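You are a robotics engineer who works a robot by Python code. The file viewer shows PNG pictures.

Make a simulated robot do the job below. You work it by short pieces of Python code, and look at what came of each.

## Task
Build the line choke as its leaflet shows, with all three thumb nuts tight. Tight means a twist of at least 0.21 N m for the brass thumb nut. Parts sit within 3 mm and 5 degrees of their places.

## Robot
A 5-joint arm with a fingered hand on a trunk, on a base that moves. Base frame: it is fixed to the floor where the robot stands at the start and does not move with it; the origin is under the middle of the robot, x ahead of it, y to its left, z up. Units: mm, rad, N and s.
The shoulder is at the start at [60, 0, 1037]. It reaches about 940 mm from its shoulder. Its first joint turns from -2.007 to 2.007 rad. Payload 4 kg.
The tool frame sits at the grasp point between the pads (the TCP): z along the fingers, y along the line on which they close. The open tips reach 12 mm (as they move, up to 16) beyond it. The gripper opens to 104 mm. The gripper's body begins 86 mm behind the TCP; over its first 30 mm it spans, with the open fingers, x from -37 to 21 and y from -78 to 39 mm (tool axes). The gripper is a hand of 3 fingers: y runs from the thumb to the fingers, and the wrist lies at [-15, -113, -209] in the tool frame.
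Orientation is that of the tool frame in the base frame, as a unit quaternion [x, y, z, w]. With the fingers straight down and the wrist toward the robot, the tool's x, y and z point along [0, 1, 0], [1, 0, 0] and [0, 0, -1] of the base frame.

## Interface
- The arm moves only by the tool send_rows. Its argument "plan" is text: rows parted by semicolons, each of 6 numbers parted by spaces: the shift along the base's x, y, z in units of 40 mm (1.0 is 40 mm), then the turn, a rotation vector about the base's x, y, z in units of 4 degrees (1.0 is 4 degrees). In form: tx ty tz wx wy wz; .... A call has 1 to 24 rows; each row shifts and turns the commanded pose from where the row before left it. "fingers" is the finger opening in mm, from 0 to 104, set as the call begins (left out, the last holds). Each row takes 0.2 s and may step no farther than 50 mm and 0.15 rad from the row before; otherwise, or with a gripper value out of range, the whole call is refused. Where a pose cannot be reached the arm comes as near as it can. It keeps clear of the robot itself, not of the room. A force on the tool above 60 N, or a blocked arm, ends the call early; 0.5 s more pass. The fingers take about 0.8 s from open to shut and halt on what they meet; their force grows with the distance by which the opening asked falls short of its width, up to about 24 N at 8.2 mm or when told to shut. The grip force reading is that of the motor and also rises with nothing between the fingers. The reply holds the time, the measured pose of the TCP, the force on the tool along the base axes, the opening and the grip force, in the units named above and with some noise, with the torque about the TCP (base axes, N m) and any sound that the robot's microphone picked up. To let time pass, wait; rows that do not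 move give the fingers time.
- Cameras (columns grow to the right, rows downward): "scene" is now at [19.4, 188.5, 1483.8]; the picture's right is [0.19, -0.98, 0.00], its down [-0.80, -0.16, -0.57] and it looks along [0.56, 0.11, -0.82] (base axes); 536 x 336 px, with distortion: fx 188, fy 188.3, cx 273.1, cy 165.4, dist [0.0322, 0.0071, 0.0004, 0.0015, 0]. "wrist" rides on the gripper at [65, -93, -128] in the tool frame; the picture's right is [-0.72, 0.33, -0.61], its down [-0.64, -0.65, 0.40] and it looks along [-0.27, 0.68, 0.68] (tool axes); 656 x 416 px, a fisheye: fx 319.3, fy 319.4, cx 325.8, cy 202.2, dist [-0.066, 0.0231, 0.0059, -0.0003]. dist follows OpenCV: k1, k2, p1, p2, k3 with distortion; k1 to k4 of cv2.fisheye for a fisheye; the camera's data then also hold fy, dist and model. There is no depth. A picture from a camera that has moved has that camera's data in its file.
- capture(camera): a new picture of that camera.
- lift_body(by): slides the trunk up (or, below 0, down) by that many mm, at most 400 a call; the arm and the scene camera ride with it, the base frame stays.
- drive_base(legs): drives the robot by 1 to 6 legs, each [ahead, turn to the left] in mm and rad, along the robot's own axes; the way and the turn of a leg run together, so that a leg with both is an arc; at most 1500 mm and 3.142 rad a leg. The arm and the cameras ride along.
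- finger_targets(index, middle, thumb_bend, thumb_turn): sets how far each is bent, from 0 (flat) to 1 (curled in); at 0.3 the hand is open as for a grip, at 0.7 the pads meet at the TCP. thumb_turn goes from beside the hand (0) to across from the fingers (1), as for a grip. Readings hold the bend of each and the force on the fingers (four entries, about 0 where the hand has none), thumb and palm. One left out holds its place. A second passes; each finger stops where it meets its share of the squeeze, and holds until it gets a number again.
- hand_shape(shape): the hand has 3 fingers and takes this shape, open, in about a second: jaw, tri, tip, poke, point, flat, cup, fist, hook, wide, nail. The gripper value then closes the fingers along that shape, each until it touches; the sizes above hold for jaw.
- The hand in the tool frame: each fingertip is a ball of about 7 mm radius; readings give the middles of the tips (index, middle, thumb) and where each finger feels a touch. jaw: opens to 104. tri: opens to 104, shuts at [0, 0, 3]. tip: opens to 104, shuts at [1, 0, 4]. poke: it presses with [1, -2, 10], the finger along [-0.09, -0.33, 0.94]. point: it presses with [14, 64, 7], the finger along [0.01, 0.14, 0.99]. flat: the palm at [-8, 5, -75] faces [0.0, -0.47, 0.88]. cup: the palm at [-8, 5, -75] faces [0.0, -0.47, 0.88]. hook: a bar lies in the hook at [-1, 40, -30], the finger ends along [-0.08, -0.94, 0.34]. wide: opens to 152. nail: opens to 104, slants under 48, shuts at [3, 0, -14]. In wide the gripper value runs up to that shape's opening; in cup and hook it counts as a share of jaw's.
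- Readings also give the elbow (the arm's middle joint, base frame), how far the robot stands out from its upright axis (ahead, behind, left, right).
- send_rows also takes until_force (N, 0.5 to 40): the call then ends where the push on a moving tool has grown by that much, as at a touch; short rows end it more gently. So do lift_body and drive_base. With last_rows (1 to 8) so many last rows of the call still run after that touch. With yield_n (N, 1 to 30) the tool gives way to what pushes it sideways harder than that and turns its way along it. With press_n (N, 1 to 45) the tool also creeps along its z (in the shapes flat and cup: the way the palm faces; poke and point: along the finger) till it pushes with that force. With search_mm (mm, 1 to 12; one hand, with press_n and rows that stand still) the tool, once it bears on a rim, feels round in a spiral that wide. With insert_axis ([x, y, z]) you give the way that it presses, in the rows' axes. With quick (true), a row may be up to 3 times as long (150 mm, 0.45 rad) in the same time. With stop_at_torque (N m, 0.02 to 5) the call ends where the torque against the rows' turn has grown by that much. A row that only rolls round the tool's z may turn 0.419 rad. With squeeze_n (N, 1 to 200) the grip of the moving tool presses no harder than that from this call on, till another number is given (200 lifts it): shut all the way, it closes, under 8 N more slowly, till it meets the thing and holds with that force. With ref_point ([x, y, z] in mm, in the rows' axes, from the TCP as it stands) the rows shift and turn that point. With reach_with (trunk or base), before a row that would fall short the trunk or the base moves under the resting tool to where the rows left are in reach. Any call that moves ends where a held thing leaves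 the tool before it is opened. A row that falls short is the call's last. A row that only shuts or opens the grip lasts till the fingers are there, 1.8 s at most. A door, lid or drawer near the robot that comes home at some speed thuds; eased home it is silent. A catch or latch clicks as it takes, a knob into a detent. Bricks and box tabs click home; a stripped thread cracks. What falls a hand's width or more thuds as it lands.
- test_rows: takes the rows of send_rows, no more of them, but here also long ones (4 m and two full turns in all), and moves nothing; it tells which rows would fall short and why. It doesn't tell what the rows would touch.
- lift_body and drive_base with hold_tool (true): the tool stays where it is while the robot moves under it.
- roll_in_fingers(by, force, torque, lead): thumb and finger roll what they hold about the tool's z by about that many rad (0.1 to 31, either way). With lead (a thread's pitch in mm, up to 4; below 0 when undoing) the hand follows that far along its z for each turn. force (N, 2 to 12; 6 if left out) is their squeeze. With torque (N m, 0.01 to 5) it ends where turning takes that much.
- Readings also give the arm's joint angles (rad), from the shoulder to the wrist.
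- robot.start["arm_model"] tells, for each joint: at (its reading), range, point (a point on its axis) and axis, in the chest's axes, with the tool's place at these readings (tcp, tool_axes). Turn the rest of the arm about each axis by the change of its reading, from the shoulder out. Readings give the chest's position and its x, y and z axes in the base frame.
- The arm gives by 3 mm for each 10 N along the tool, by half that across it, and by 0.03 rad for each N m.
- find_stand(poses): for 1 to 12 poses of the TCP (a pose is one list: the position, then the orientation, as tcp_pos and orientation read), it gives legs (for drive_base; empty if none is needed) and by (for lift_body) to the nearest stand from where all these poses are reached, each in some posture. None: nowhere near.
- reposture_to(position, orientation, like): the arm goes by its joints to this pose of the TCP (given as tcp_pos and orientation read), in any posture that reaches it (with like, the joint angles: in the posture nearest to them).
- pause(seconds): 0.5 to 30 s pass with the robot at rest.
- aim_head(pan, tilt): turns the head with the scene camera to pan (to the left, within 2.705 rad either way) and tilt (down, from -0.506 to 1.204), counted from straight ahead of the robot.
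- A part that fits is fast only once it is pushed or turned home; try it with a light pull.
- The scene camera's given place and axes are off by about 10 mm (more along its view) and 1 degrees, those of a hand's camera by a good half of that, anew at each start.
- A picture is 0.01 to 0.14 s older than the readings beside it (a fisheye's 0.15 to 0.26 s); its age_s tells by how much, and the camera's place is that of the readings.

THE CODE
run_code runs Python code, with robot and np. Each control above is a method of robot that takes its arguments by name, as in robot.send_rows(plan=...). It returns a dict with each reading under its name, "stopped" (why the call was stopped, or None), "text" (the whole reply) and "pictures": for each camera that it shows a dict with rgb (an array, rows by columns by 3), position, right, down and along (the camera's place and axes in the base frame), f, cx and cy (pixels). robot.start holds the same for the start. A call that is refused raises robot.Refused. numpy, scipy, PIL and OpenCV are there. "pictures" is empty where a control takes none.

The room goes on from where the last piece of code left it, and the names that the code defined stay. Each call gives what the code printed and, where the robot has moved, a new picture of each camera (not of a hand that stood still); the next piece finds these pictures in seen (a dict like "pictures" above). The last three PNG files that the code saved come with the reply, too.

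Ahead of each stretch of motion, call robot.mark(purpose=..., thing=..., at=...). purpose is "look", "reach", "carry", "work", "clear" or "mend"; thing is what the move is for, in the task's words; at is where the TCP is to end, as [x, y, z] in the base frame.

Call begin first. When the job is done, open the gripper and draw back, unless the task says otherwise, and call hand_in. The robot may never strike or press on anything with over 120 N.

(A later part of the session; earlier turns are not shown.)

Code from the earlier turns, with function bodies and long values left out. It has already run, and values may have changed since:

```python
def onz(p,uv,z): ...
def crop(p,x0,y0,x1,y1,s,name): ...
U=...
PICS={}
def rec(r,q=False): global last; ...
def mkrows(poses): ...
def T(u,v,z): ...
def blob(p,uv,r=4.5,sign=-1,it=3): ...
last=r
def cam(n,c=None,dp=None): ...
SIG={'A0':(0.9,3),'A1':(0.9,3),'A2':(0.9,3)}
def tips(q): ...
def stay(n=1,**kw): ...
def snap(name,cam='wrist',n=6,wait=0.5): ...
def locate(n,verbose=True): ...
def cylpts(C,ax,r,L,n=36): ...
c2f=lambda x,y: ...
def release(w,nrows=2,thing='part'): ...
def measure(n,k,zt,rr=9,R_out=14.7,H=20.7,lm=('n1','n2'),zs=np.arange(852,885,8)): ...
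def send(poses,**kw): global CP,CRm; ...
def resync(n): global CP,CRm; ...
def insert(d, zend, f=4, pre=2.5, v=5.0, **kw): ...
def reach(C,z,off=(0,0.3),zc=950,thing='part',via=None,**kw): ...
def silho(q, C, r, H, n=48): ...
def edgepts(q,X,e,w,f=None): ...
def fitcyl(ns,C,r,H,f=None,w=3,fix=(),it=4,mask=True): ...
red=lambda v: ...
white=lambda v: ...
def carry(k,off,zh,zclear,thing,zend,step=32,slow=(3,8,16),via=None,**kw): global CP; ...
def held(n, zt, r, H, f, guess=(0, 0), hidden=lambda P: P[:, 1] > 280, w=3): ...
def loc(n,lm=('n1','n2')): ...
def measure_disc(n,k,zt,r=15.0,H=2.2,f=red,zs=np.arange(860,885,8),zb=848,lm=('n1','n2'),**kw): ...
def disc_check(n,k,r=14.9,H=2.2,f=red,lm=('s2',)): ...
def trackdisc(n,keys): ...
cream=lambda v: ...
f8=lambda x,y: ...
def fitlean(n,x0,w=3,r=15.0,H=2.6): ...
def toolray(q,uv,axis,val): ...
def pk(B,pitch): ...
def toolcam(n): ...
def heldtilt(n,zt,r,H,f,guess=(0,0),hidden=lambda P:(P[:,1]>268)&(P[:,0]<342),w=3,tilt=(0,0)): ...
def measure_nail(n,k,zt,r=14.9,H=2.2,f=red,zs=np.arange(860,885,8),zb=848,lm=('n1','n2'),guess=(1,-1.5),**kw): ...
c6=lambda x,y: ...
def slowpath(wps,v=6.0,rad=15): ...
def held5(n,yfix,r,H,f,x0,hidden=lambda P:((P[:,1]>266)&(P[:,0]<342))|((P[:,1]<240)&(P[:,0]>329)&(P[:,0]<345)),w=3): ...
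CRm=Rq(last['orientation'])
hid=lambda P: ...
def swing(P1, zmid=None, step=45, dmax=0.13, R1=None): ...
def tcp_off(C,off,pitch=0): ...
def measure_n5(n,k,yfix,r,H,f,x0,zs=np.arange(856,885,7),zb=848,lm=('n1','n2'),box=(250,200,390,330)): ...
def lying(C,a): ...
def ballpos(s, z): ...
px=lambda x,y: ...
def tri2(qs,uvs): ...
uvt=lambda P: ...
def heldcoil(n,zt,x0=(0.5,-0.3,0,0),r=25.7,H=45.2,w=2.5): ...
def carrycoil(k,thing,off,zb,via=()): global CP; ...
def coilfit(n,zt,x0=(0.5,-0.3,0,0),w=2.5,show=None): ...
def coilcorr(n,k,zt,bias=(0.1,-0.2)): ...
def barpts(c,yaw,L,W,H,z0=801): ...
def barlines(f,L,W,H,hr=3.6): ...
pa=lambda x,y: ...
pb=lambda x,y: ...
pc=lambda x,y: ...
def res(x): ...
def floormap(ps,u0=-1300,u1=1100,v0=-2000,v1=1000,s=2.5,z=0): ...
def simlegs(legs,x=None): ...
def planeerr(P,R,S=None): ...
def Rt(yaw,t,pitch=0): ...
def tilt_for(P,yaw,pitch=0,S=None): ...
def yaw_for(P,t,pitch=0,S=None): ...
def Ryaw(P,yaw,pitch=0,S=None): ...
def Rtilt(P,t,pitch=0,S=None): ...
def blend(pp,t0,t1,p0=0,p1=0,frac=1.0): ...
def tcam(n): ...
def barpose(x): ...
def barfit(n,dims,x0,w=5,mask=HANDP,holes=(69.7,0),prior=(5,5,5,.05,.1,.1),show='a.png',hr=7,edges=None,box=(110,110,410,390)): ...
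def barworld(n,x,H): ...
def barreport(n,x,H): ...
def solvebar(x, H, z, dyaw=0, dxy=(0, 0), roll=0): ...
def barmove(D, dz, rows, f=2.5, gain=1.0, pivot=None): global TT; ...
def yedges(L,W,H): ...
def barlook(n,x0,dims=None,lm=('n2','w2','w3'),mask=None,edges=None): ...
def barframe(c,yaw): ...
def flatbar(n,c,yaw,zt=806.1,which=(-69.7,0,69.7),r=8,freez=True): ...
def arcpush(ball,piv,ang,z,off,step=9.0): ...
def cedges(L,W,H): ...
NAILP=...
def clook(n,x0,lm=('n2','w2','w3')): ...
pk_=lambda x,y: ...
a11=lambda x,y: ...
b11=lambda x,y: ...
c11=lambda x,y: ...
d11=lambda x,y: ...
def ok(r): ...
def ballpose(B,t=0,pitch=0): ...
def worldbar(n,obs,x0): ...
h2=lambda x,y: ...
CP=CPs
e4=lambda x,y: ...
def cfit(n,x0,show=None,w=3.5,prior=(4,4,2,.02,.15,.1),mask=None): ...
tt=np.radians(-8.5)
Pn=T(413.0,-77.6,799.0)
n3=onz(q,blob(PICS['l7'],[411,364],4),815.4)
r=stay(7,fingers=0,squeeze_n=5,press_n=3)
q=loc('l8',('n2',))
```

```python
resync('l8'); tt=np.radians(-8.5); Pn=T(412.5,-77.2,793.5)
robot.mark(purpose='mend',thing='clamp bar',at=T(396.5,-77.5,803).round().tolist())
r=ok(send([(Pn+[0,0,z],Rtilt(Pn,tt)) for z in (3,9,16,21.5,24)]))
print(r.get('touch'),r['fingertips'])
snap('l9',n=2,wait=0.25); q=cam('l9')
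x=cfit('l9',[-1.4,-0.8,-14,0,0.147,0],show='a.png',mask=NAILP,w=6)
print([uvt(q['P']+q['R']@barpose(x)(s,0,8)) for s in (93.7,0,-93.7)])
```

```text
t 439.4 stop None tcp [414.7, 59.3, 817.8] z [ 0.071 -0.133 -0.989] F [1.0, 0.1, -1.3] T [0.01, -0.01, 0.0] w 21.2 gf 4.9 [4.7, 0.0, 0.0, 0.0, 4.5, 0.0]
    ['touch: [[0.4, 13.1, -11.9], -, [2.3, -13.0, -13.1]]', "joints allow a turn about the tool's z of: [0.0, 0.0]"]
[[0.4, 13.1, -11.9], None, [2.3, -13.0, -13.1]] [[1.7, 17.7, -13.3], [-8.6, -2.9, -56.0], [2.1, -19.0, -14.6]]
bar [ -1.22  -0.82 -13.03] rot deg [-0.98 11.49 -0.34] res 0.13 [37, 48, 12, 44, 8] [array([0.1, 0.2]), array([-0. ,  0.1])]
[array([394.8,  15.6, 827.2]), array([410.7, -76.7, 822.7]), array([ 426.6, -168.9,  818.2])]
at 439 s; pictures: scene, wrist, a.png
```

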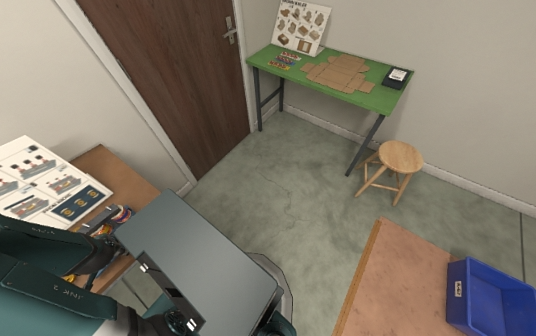

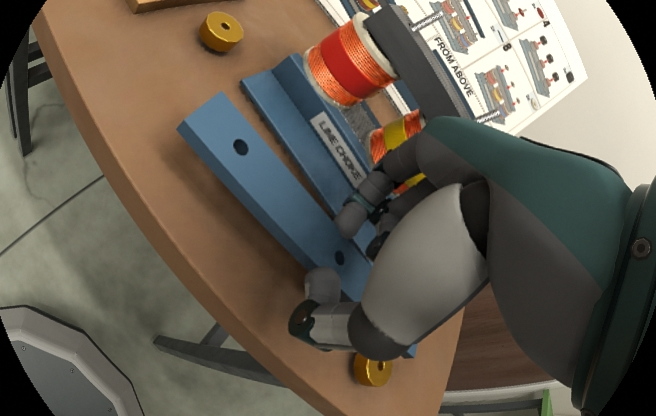

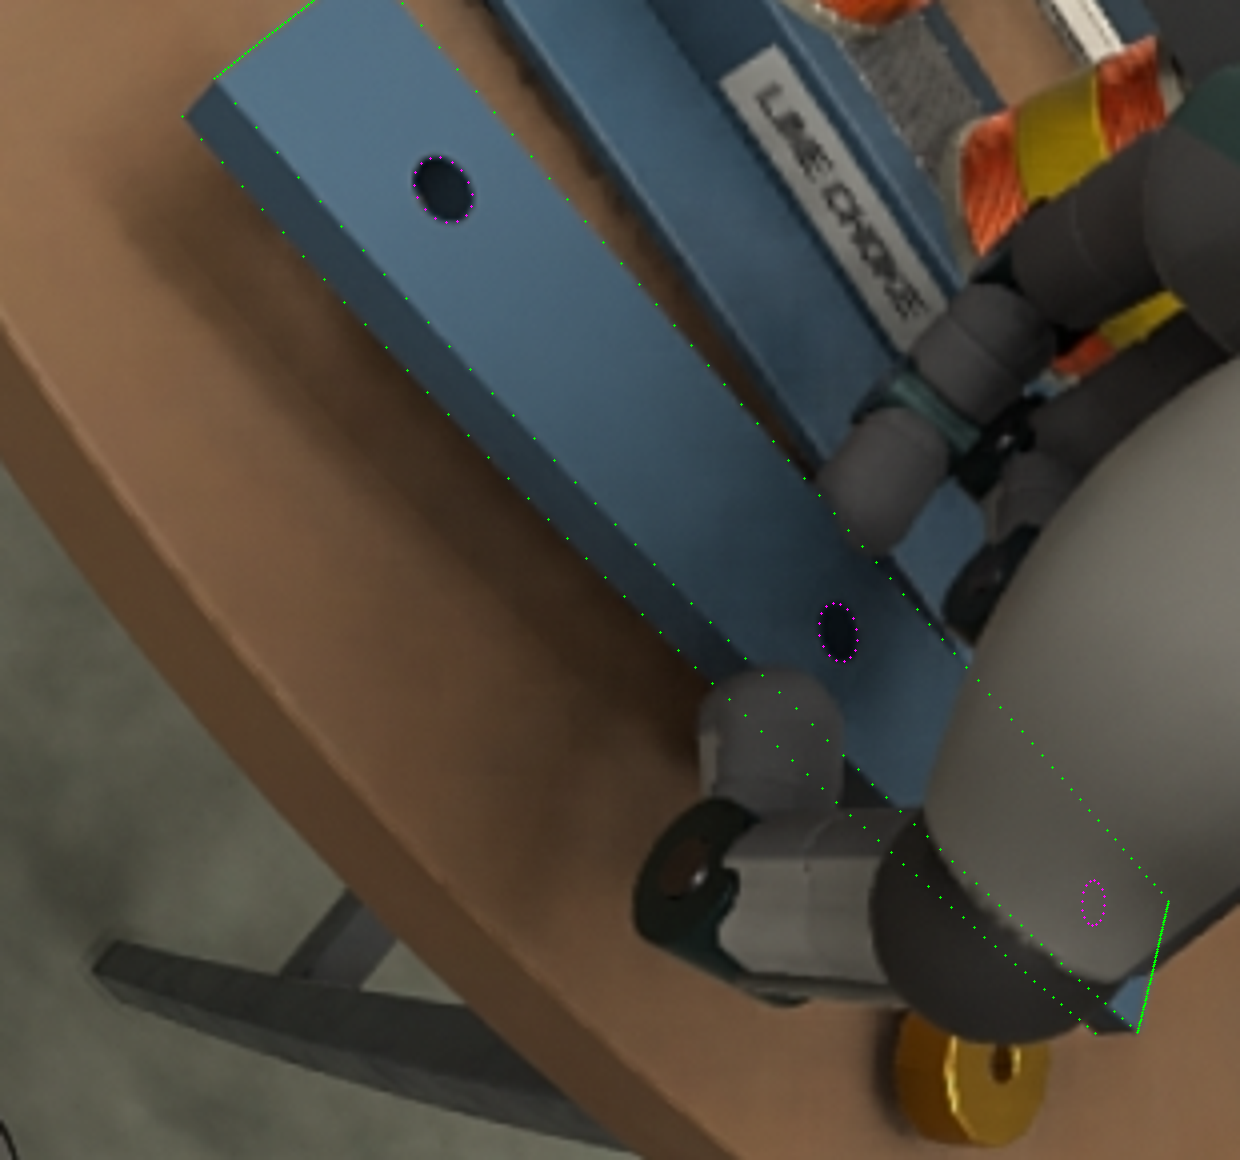

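```python
P0=CP.copy(); P1=T(396.8,-77.5,826.5); t1=tilt_for(P1,np.radians(18.78+3.3))
ps=[]
for a,z in ((0.03,821.5),(0.3,826),(0.65,827.5),(0.92,827.5),(1,826)):
    p=P0+(P1-P0)*a; p[2]=z; ps.append((p,Rtilt(p,tt+(t1-tt)*a)))
r=ok(send(ps))
print(r.get('touch'))
snap('m0',n=1,wait=0.2); q=cam('m0')
x=cfit('m0',x,show='a.png',mask=NAILP,w=6)
print([uvt(q['P']+q['R']@barpose(x)(s,0,8)) for s in (93.7,0,-62,-93.7)])
```

```text
t 440.9 stop None tcp [400.9, 53.8, 825.5] z [ 0.02  -0.074 -0.997] F [-0.6, -0.4, -0.3] T [0.02, 0.03, -0.02] w 21.3 gf 5.1 [4.0, 0.1, 0.0, 0.0, 4.6, 0.0]
    ['touch: [[0.0, 11.9, -9.9], -, [-0.3, -14.3, -8.0]]', "joints allow a turn about the tool's z of: [0.0, 0.0]"]
[[0.0, 11.9, -9.9], None, [-0.3, -14.3, -8.0]]
bar [ -1.18   0.05 -10.74] rot deg [-35.38  15.38  -0.61] res 0.16 [35, 43, 12, 45, 0] [array([6.1, 0.7]), array([ 1.5, -1.4])]
[array([388. ,  14.8, 846. ]), array([401.4, -76.6, 829.9]), array([ 410.2, -137. ,  819.2]), array([ 414.7, -167.9,  813.8])]
at 441 s; pictures: scene, wrist, a.png
```

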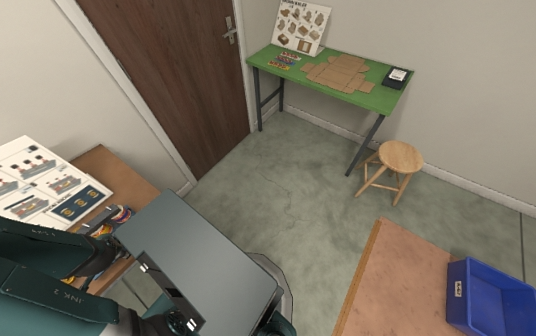

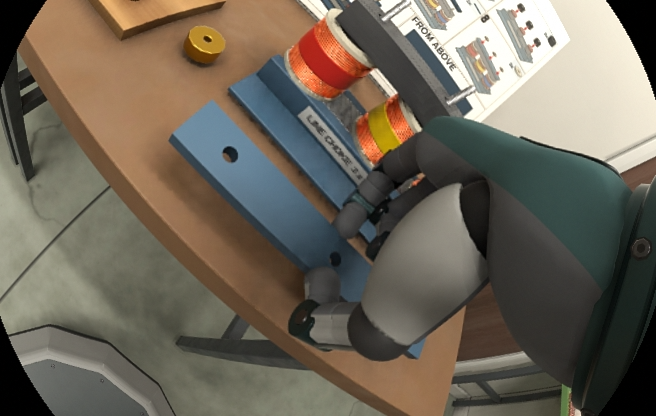

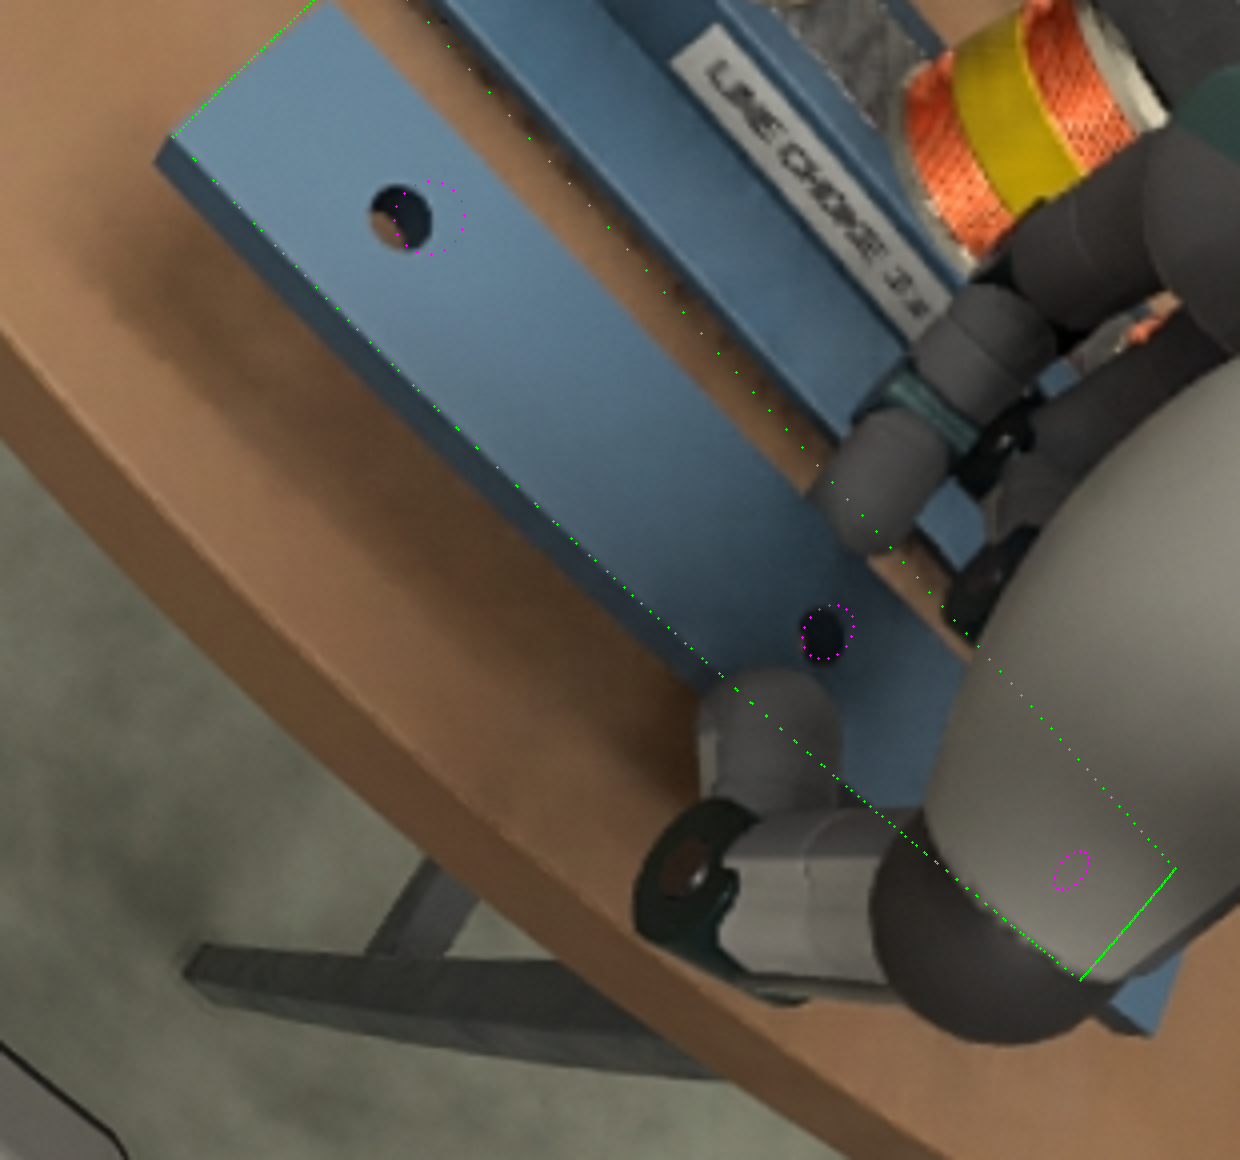

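```python
Pn=CP.copy()
r=send([(np.r_[Pn[:2],z],CRm) for z in (822,816,811,808,806.5)])
print(r.get('touch'),r['fingertips'])
SIG['m1']=(1.5,4.0); q=loc('m1',('n2',)); print(uvt(q['P']))
crop(PICS['m1'],130,80,470,410,3.5,'a.png')
```

```text
t 442.1 stop None tcp [401.8, 53.9, 807.5] z [ 0.022 -0.075 -0.997] F [-0.5, 0.2, 1.6] T [-0.04, 0.0, 0.01] w 21.5 gf 5.1 [5.1, 0.0, 0.0, 0.1, 6.2, 0.0]
    ['touch: [[-0.2, 12.9, -9.4], -, [-1.6, -14.1, -7.1]]', "joints allow a turn about the tool's z of: [0.0, 0.0]"]
[[-0.2, 12.9, -9.4], None, [-1.6, -14.1, -7.1]] [[1.7, 17.7, -13.3], [-8.6, -2.9, -56.0], [2.1, -19.0, -14.6]]
m1 23 dp [-0.938  0.568 -0.097  0.081 -0.224  0.91 ] rms 0.06405870455148181
[396.6 -77.1 807.5]
at 442 s; pictures: scene, wrist, a.png
```

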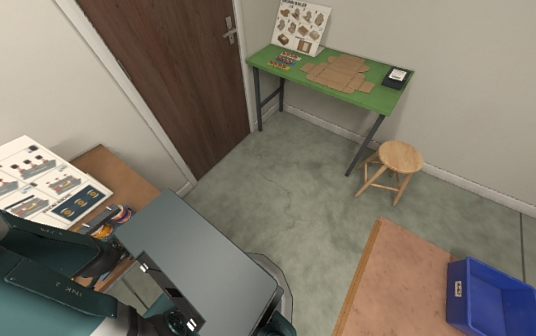

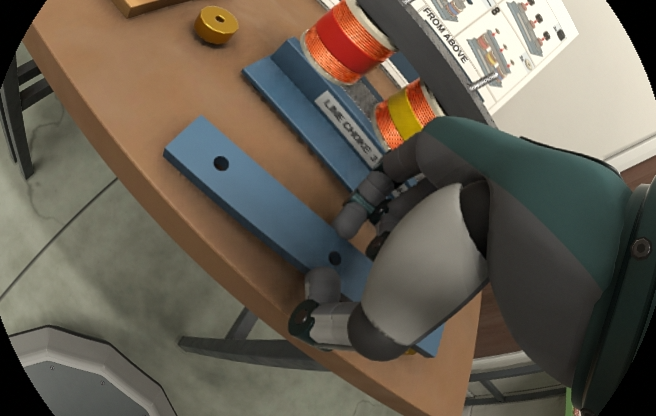

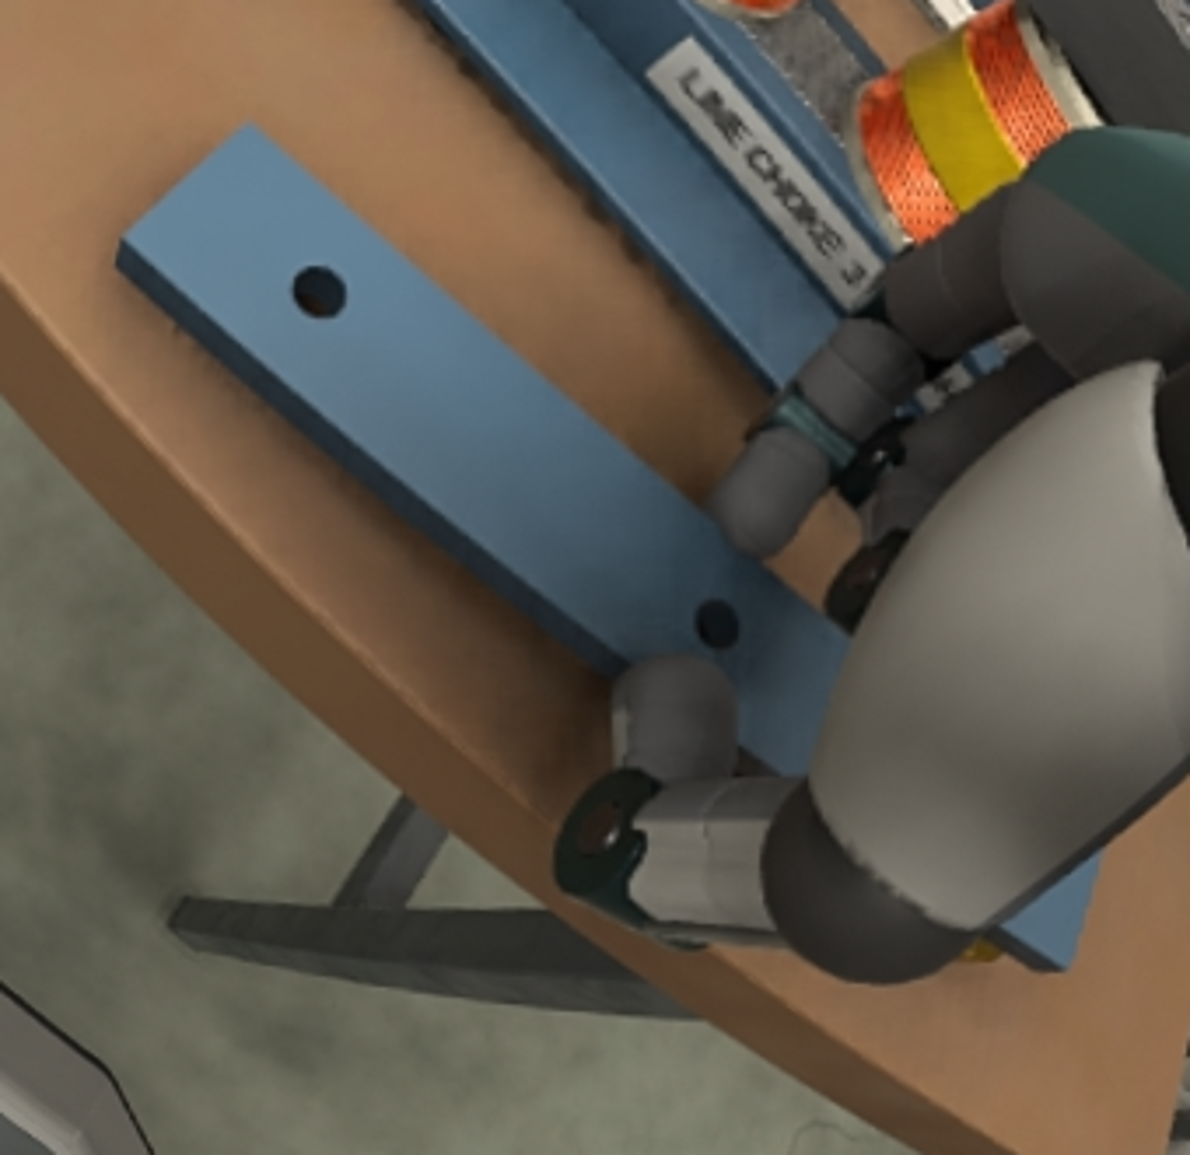

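```python
q=cam('m1')
x=cfit('m1',[-1,-0.5,-10.5,-0.17,0,0],show='b.png',mask=NAILP,w=4)
print([uvt(q['P']+q['R']@barpose(x)(s,0,8)) for s in (93.7,0,-62,-93.7)])
Pn=CP.copy()
robot.mark(purpose='clear',thing='clamp bar',at=np.r_[Pn[:2],830].round().tolist())
r=send([(np.r_[Pn[:2],z],CRm) for z in (806.5,806.5,808,816,826,830)],fingers=40)
SIG['m2']=(1.5,4.0); q=loc('m2',('n2',)); print(uvt(q['P']))
crop(PICS['m2'],130,80,470,410,3.5,'a.png')
```

```text
bar [ -0.04  -1.53 -11.29] rot deg [-8.11 -0.88  0.11] res 0.13 [42, 53, 12, 50, 2] [array([0.1, 0.2]), array([ 0.2, -0. ])]
[array([391.2,  16.2, 802.2]), array([396.2, -77. , 810.8]), array([ 399.6, -138.6,  816.6]), array([ 401.3, -170.2,  819.5])]
t 444.5 stop None tcp [399.7, 53.2, 829.7] z [ 0.022 -0.075 -0.997] F [0.1, -0.5, 0.6] T [-0.01, -0.01, -0.03] w 41.1 gf 0.0 [0.0, 0.0, 0.0, 0.0, 0.0, 0.1]
    ["joints allow a turn about the tool's z of: [0.0, 0.0]"]
m2 35 dp [0.217 0.923 0.087 0.322 0.018 1.727] rms 0.07392831628765904
[396.5 -77.3 829.9]
at 445 s; pictures: scene, wrist, b.png, a.png
```

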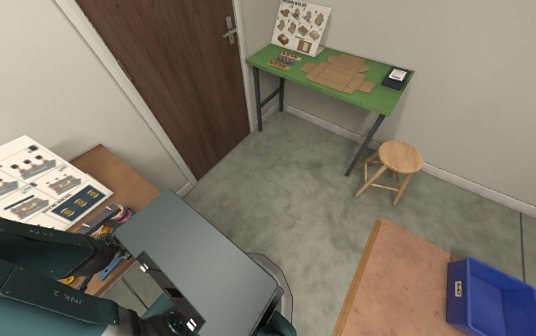

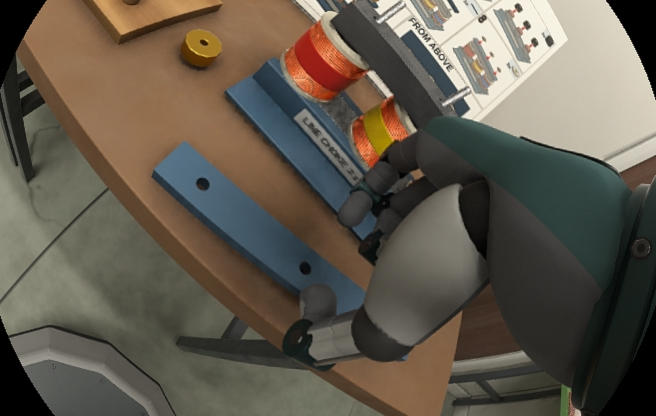

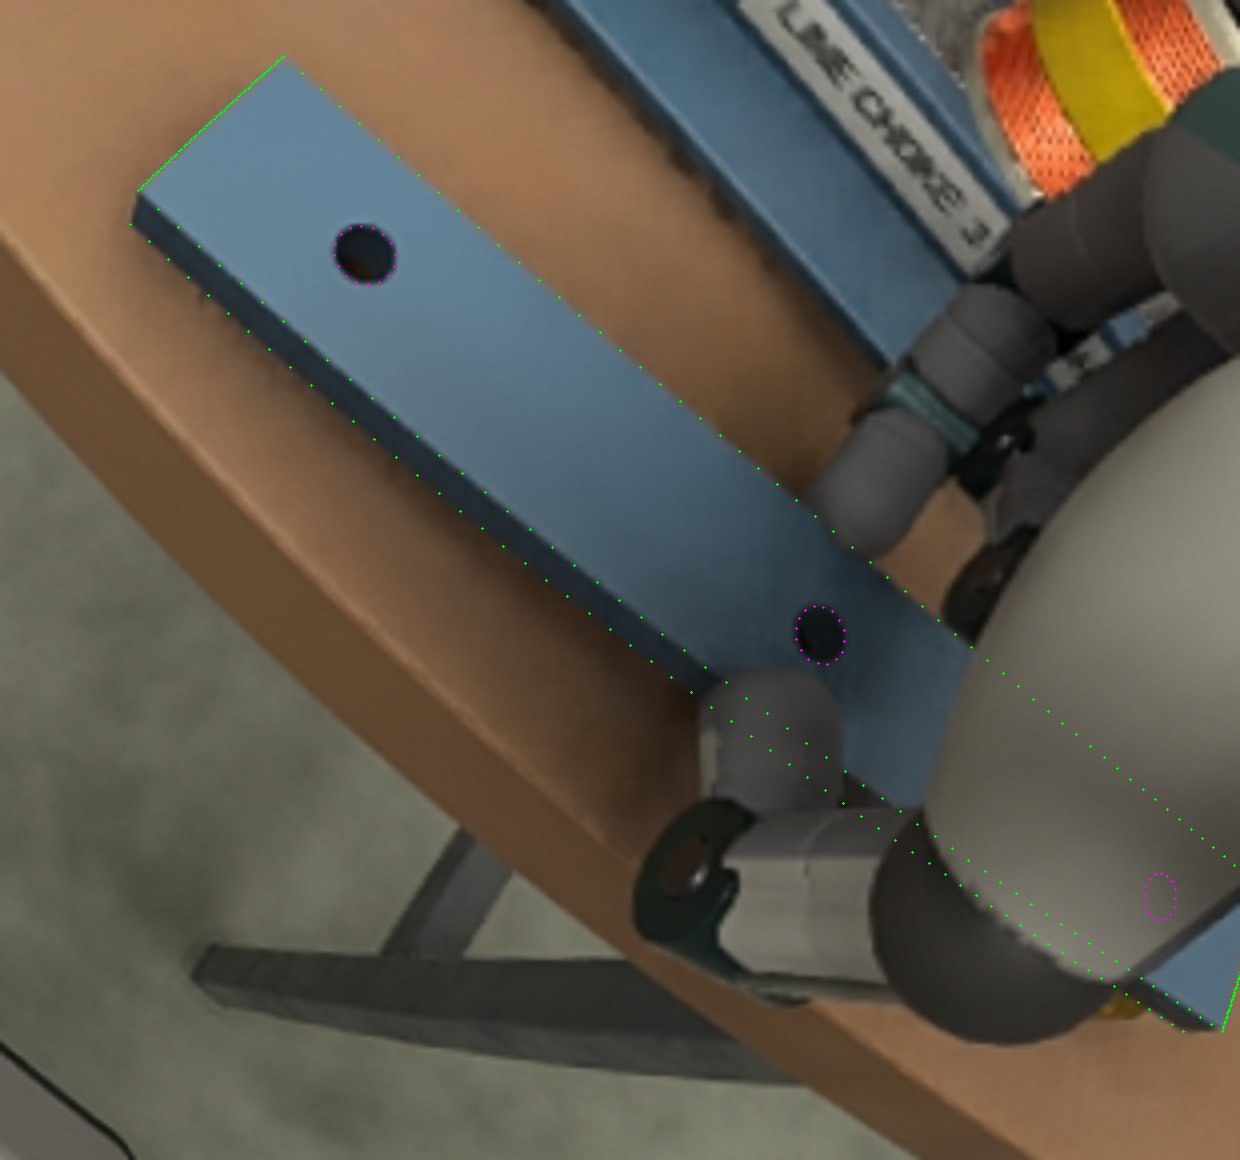

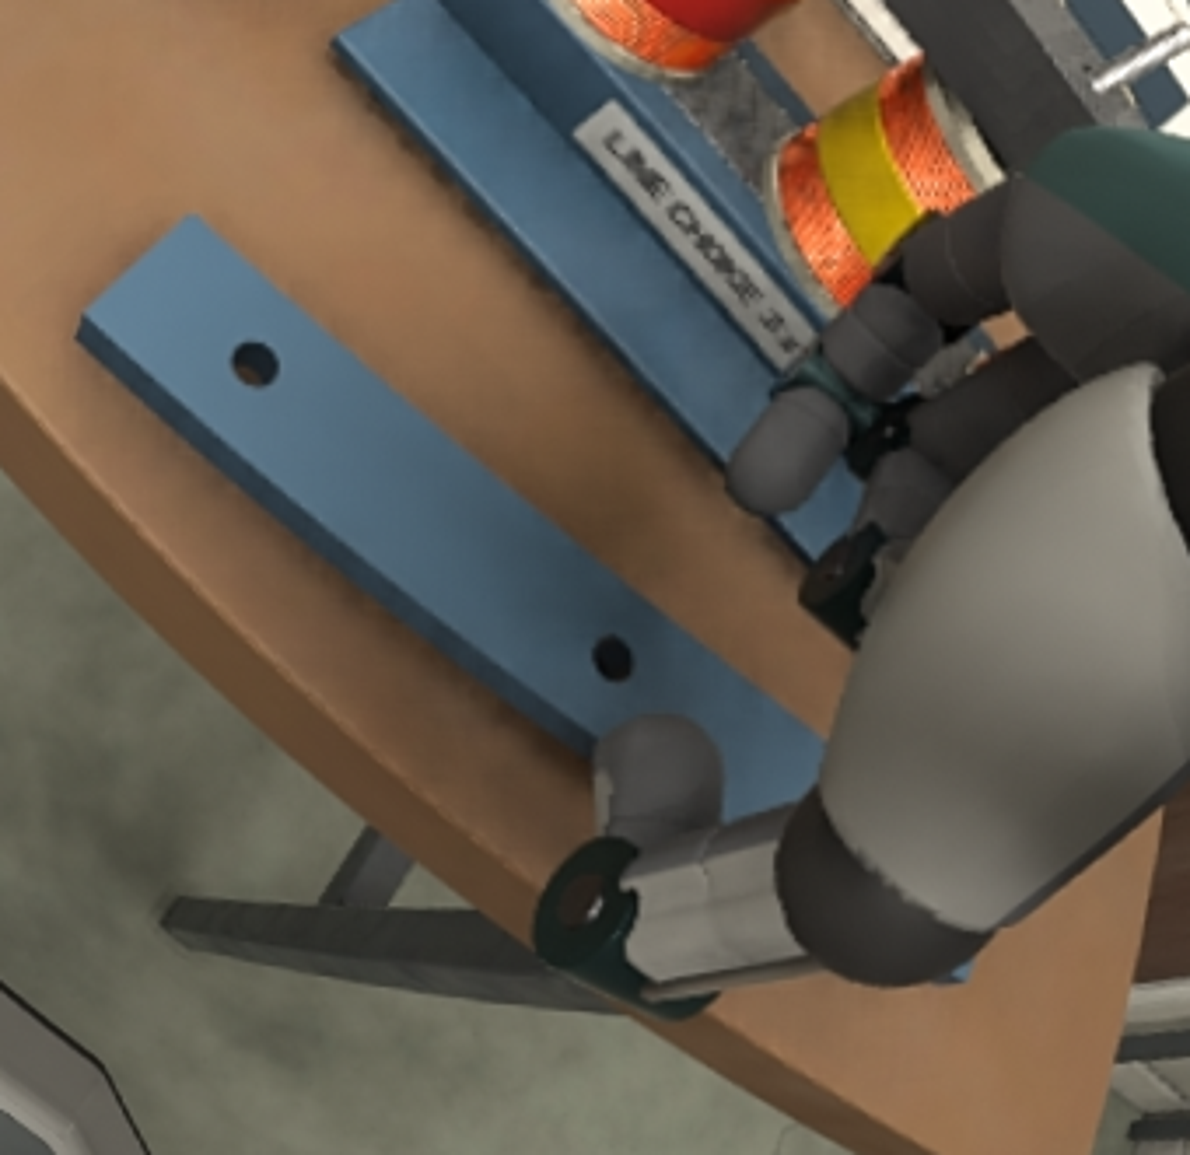

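```python
q=cam('m2')
C0=q['R'].T@(T(395.5,-77,817)-q['P'])
x=cfit('m2',np.r_[C0,0,-0.015,0],show='b.png',mask=NAILP,w=5,prior=(4,4,2,.05,.15,.1))
BW=[q['P']+q['R']@barpose(x)(s,0,h) for s,h in ((93.7,4),(0,4),(-93.7,4))]; print([uvt(b) for b in BW])
e=BW[0]-BW[2]; print('yaw',np.degrees(np.arctan2(e[1],e[0]))-108.78,'slope',np.degrees(np.arcsin(e[2]/187.4)))
robot.mark(purpose='reach',thing='clamp bar',at=(BW[1]+[0,0,3]).round().tolist())
r=rec(robot.hand_shape(shape='tri'))
```

```text
bar [ 1.8  -1.43 11.97] rot deg [-2.04 -1.28  0.75] res 0.12 [59, 50, 12, 52, 6] [array([-0.1,  0.1]), array([0. , 0.3])]
[array([391. ,  16.2, 804.6]), array([395.1, -76.9, 813.9]), array([ 399.2, -170. ,  823.2])]
yaw 2.5272522465759266 slope -5.7162216114827125
t 445.4 stop None tcp [399.6, 53.0, 829.9] z [ 0.022 -0.075 -0.997] F [-0.8, -0.2, 0.3] T [0.0, -0.01, 0.01] w 91.9 gf 0.1 [0.0, 0.0, 0.1, 0.1, 0.1, 0.1]
at 445 s; pictures: scene, wrist, b.png
```

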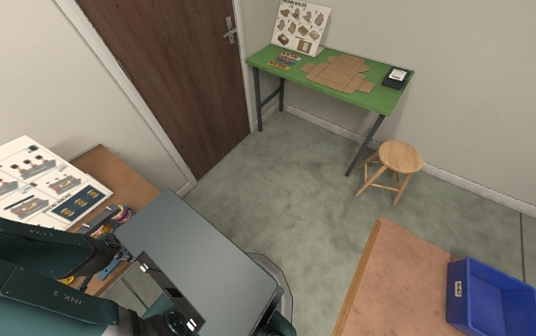

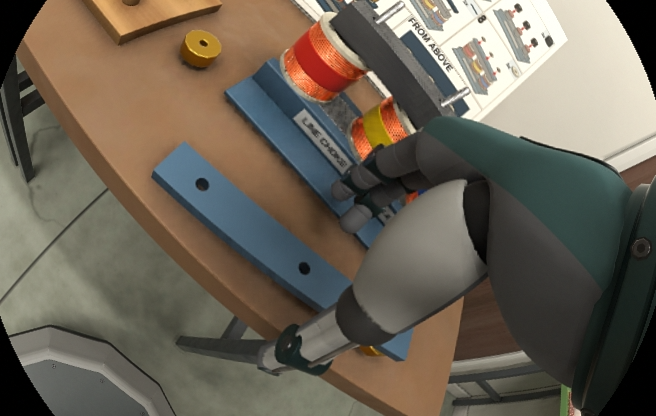

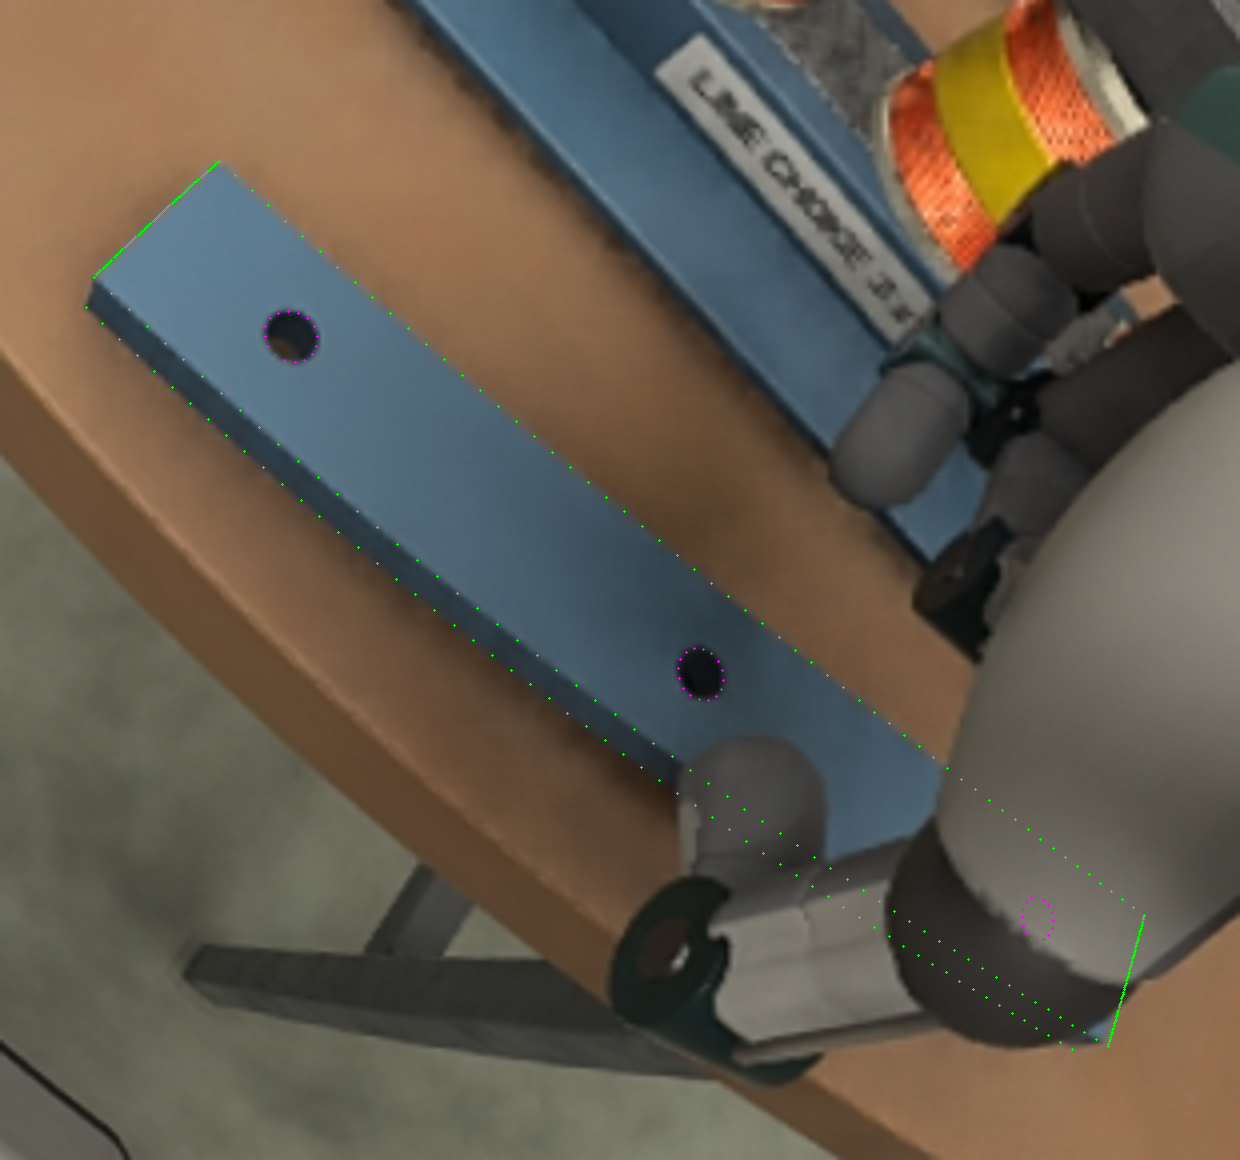

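```python
resync('m2'); CP=np.array(last['tcp_pos'])*0+CP
tt=np.radians(-5.2); Rg=Rtilt(BW[1],tt); Pg=BW[1]-Rg@np.array([0,-0.5,3.0]); Rg=Rtilt(Pg,tt); print(uvt(Pg),np.degrees(yaw_for(Pg,tt))-18.78)
P0=CP.copy()
r=ok(send([(np.r_[(P0+(Pg-P0)*a)[:2],z],Rg) for a,z in ((.4,829.5),(.8,828),(1,825.5),(1,822),(1,819),(1,Pg[2]))],fingers=37))
print(r.get('touch'),r['fingertips'])
SIG['m3']=(1.5,4.0); q=loc('m3',('n2',)); print(uvt(q['P']))
x=cfit('m3',[0,-0.5,-1,0,0,0.02],show='a.png',w=5,prior=(4,4,2,.05,.15,.1))
```

```text
[395.6 -76.6 816.9] 4.597453400948407
t 447.5 stop None tcp [399.2, 54.4, 816.0] z [ 0.039 -0.083 -0.996] F [-1.4, -1.0, -0.4] T [-0.05, 0.01, -0.04] w 38.4 gf 0.1 [0.0, 0.0, 0.0, 0.0, 0.0, 0.0]
    ["joints allow a turn about the tool's z of: [0.0, 0.0]"]
None [[8.0, 26.5, 4.6], [-9.1, 26.5, 4.3], [-0.1, -26.0, 2.9]]
m3 36 dp [-0.683  0.755  1.488  1.07  -1.792  0.016] rms 0.08051472210141918
[395.1 -75.8 817.3]
bar [-0.43  0.41  0.41] rot deg [-1.01  0.03  1.87] res 0.12 [52, 62, 12, 61, 12] [array([0.1, 0. ]), array([0. , 0.1])]
at 447 s; pictures: scene, wrist, a.png
```

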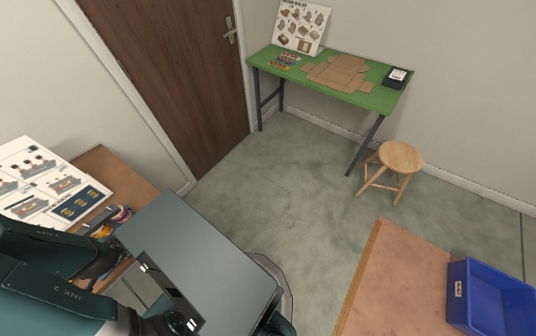

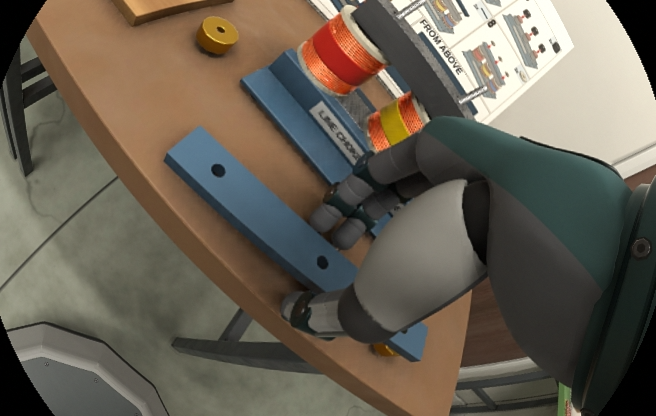

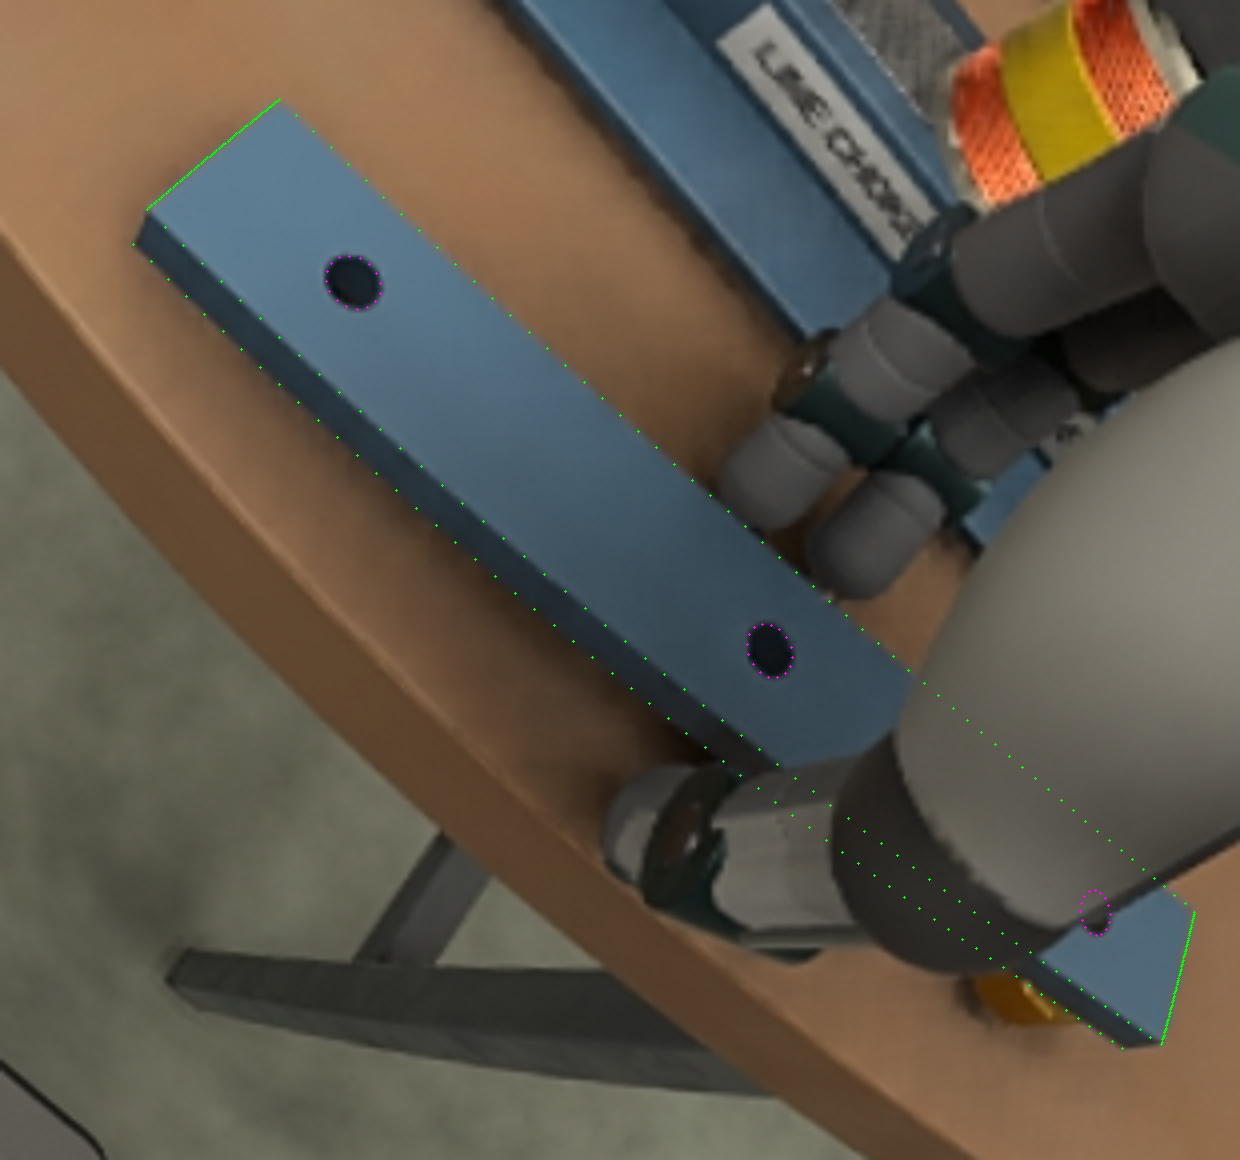

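```python
Pc=CP+[0,0,-1.4]+U*0.3
r=ok(send([(Pc,CRm)]*2))
r=ok(stay(1,fingers=0,squeeze_n=14))
print(r.get('touch'),r['fingertips'])
SIG['m4']=(1.5,4.0); q=loc('m4',('n2',)); print(uvt(q['P']))
x=cfit('m4',[0,-0.5,-1,0,0,0.02],show='a.png',w=5,prior=(4,4,2,.05,.15,.1))
```

```text
t 448.2 stop None tcp [399.3, 53.2, 815.0] z [ 0.039 -0.083 -0.996] F [0.4, -0.1, -0.7] T [-0.02, 0.0, 0.0] w 37.1 gf 0.0 [0.1, 0.0, 0.0, 0.0, 0.1, 0.0]
    ["joints allow a turn about the tool's z of: [0.0, 0.0]"]
t 449.7 stop None tcp [399.3, 53.1, 814.9] z [ 0.039 -0.083 -0.996] F [0.2, -0.4, -0.5] T [-0.03, 0.0, -0.02] w 20.2 gf 13.3 [7.6, 5.5, 0.0, 0.0, 13.3, 0.1]
    ['mean force: [-0.03, -0.08, -0.08]', 'touch: [[8.7, 12.3, 4.0], [-8.5, 12.0, 3.5], [0.3, -14.0, 2.5]]', "joints allow a turn about the tool's z of: [0.0, 0.0]"]
[[8.7, 12.3, 4.0], [-8.5, 12.0, 3.5], [0.3, -14.0, 2.5]] [[8.9, 16.4, 4.3], [-9.8, 16.6, 4.0], [-0.5, -18.8, 3.1]]
m4 33 dp [ 0.043  1.165  0.566 -0.329  0.227  1.423] rms 0.08657373511797875
[395.3 -76.6 815.7]
bar [ 0.17 -1.61 -1.81] rot deg [-0.83  0.03  0.56] res 0.11 [55, 64, 12, 61, 12] [array([0.1, 0. ]), array([ 0., -0.])]
at 450 s; pictures: scene, wrist, a.png
```

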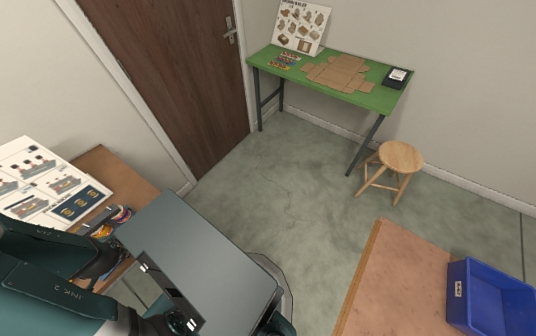

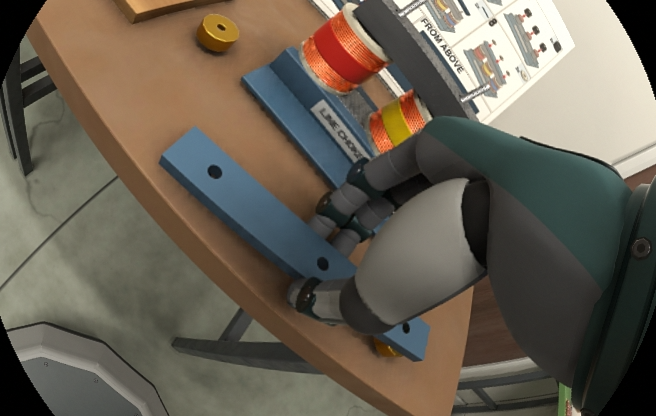

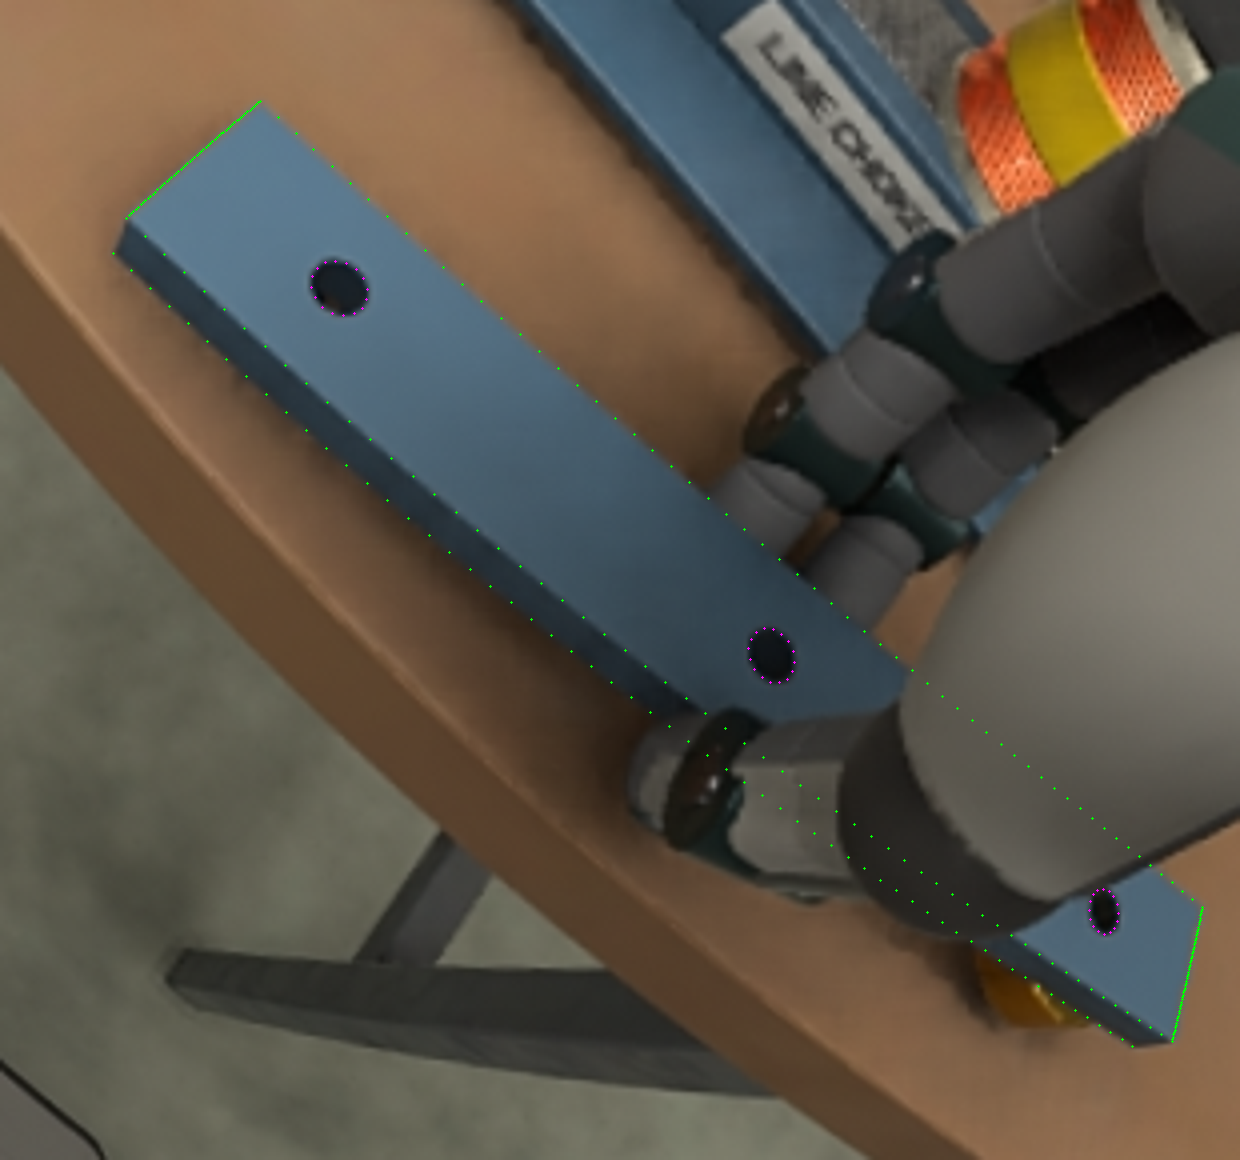

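```python
xc=x.copy(); resync('m4')
Ph,Rh,v_=solvebar(xc,8.0,921.5); print(uvt(Ph))
TT,PP=v_[1],v_[2]; BOT=barpose(xc)(0,0,8.0)
robot.mark(purpose='carry',thing='clamp bar',at=Ph.round().tolist())
tt=np.radians(-5.2)
pp=slowpath([CP+[0,0,45],T(425,-75,925),T(470,-72,941),Ph+[0,0,12],Ph],v=16,rad=25); print(len(pp))
pp=[CP+[0,0,2.5]]+pp[0:]
print([uvt(p).tolist() for p in pp])
```

```text
yaw,tilt,pitch [18.807 -1.171  0.838] bar slope deg (left end up +) -1.1435594900583104
[510.6 -70.8 927.7]
16
[[395.3, -76.6, 818.2], [395.3, -76.6, 819.9], [395.3, -76.6, 830.1], [395.6, -76.6, 845.1], [397.8, -76.5, 859.9], [402.1, -76.3, 874.3], [408.0, -75.9, 888.1], [414.3, -75.6, 901.7], [421.9, -75.1, 914.5], [432.5, -74.5, 925.1], [445.6, -73.6, 932.2], [459.9, -72.7, 936.8], [474.6, -72.0, 939.6], [489.6, -71.4, 940.3], [504.4, -71.0, 938.6], [510.6, -70.8, 931.9], [510.6, -70.8, 927.7]]
at 450 s; pictures: none, as the robot has not moved
```

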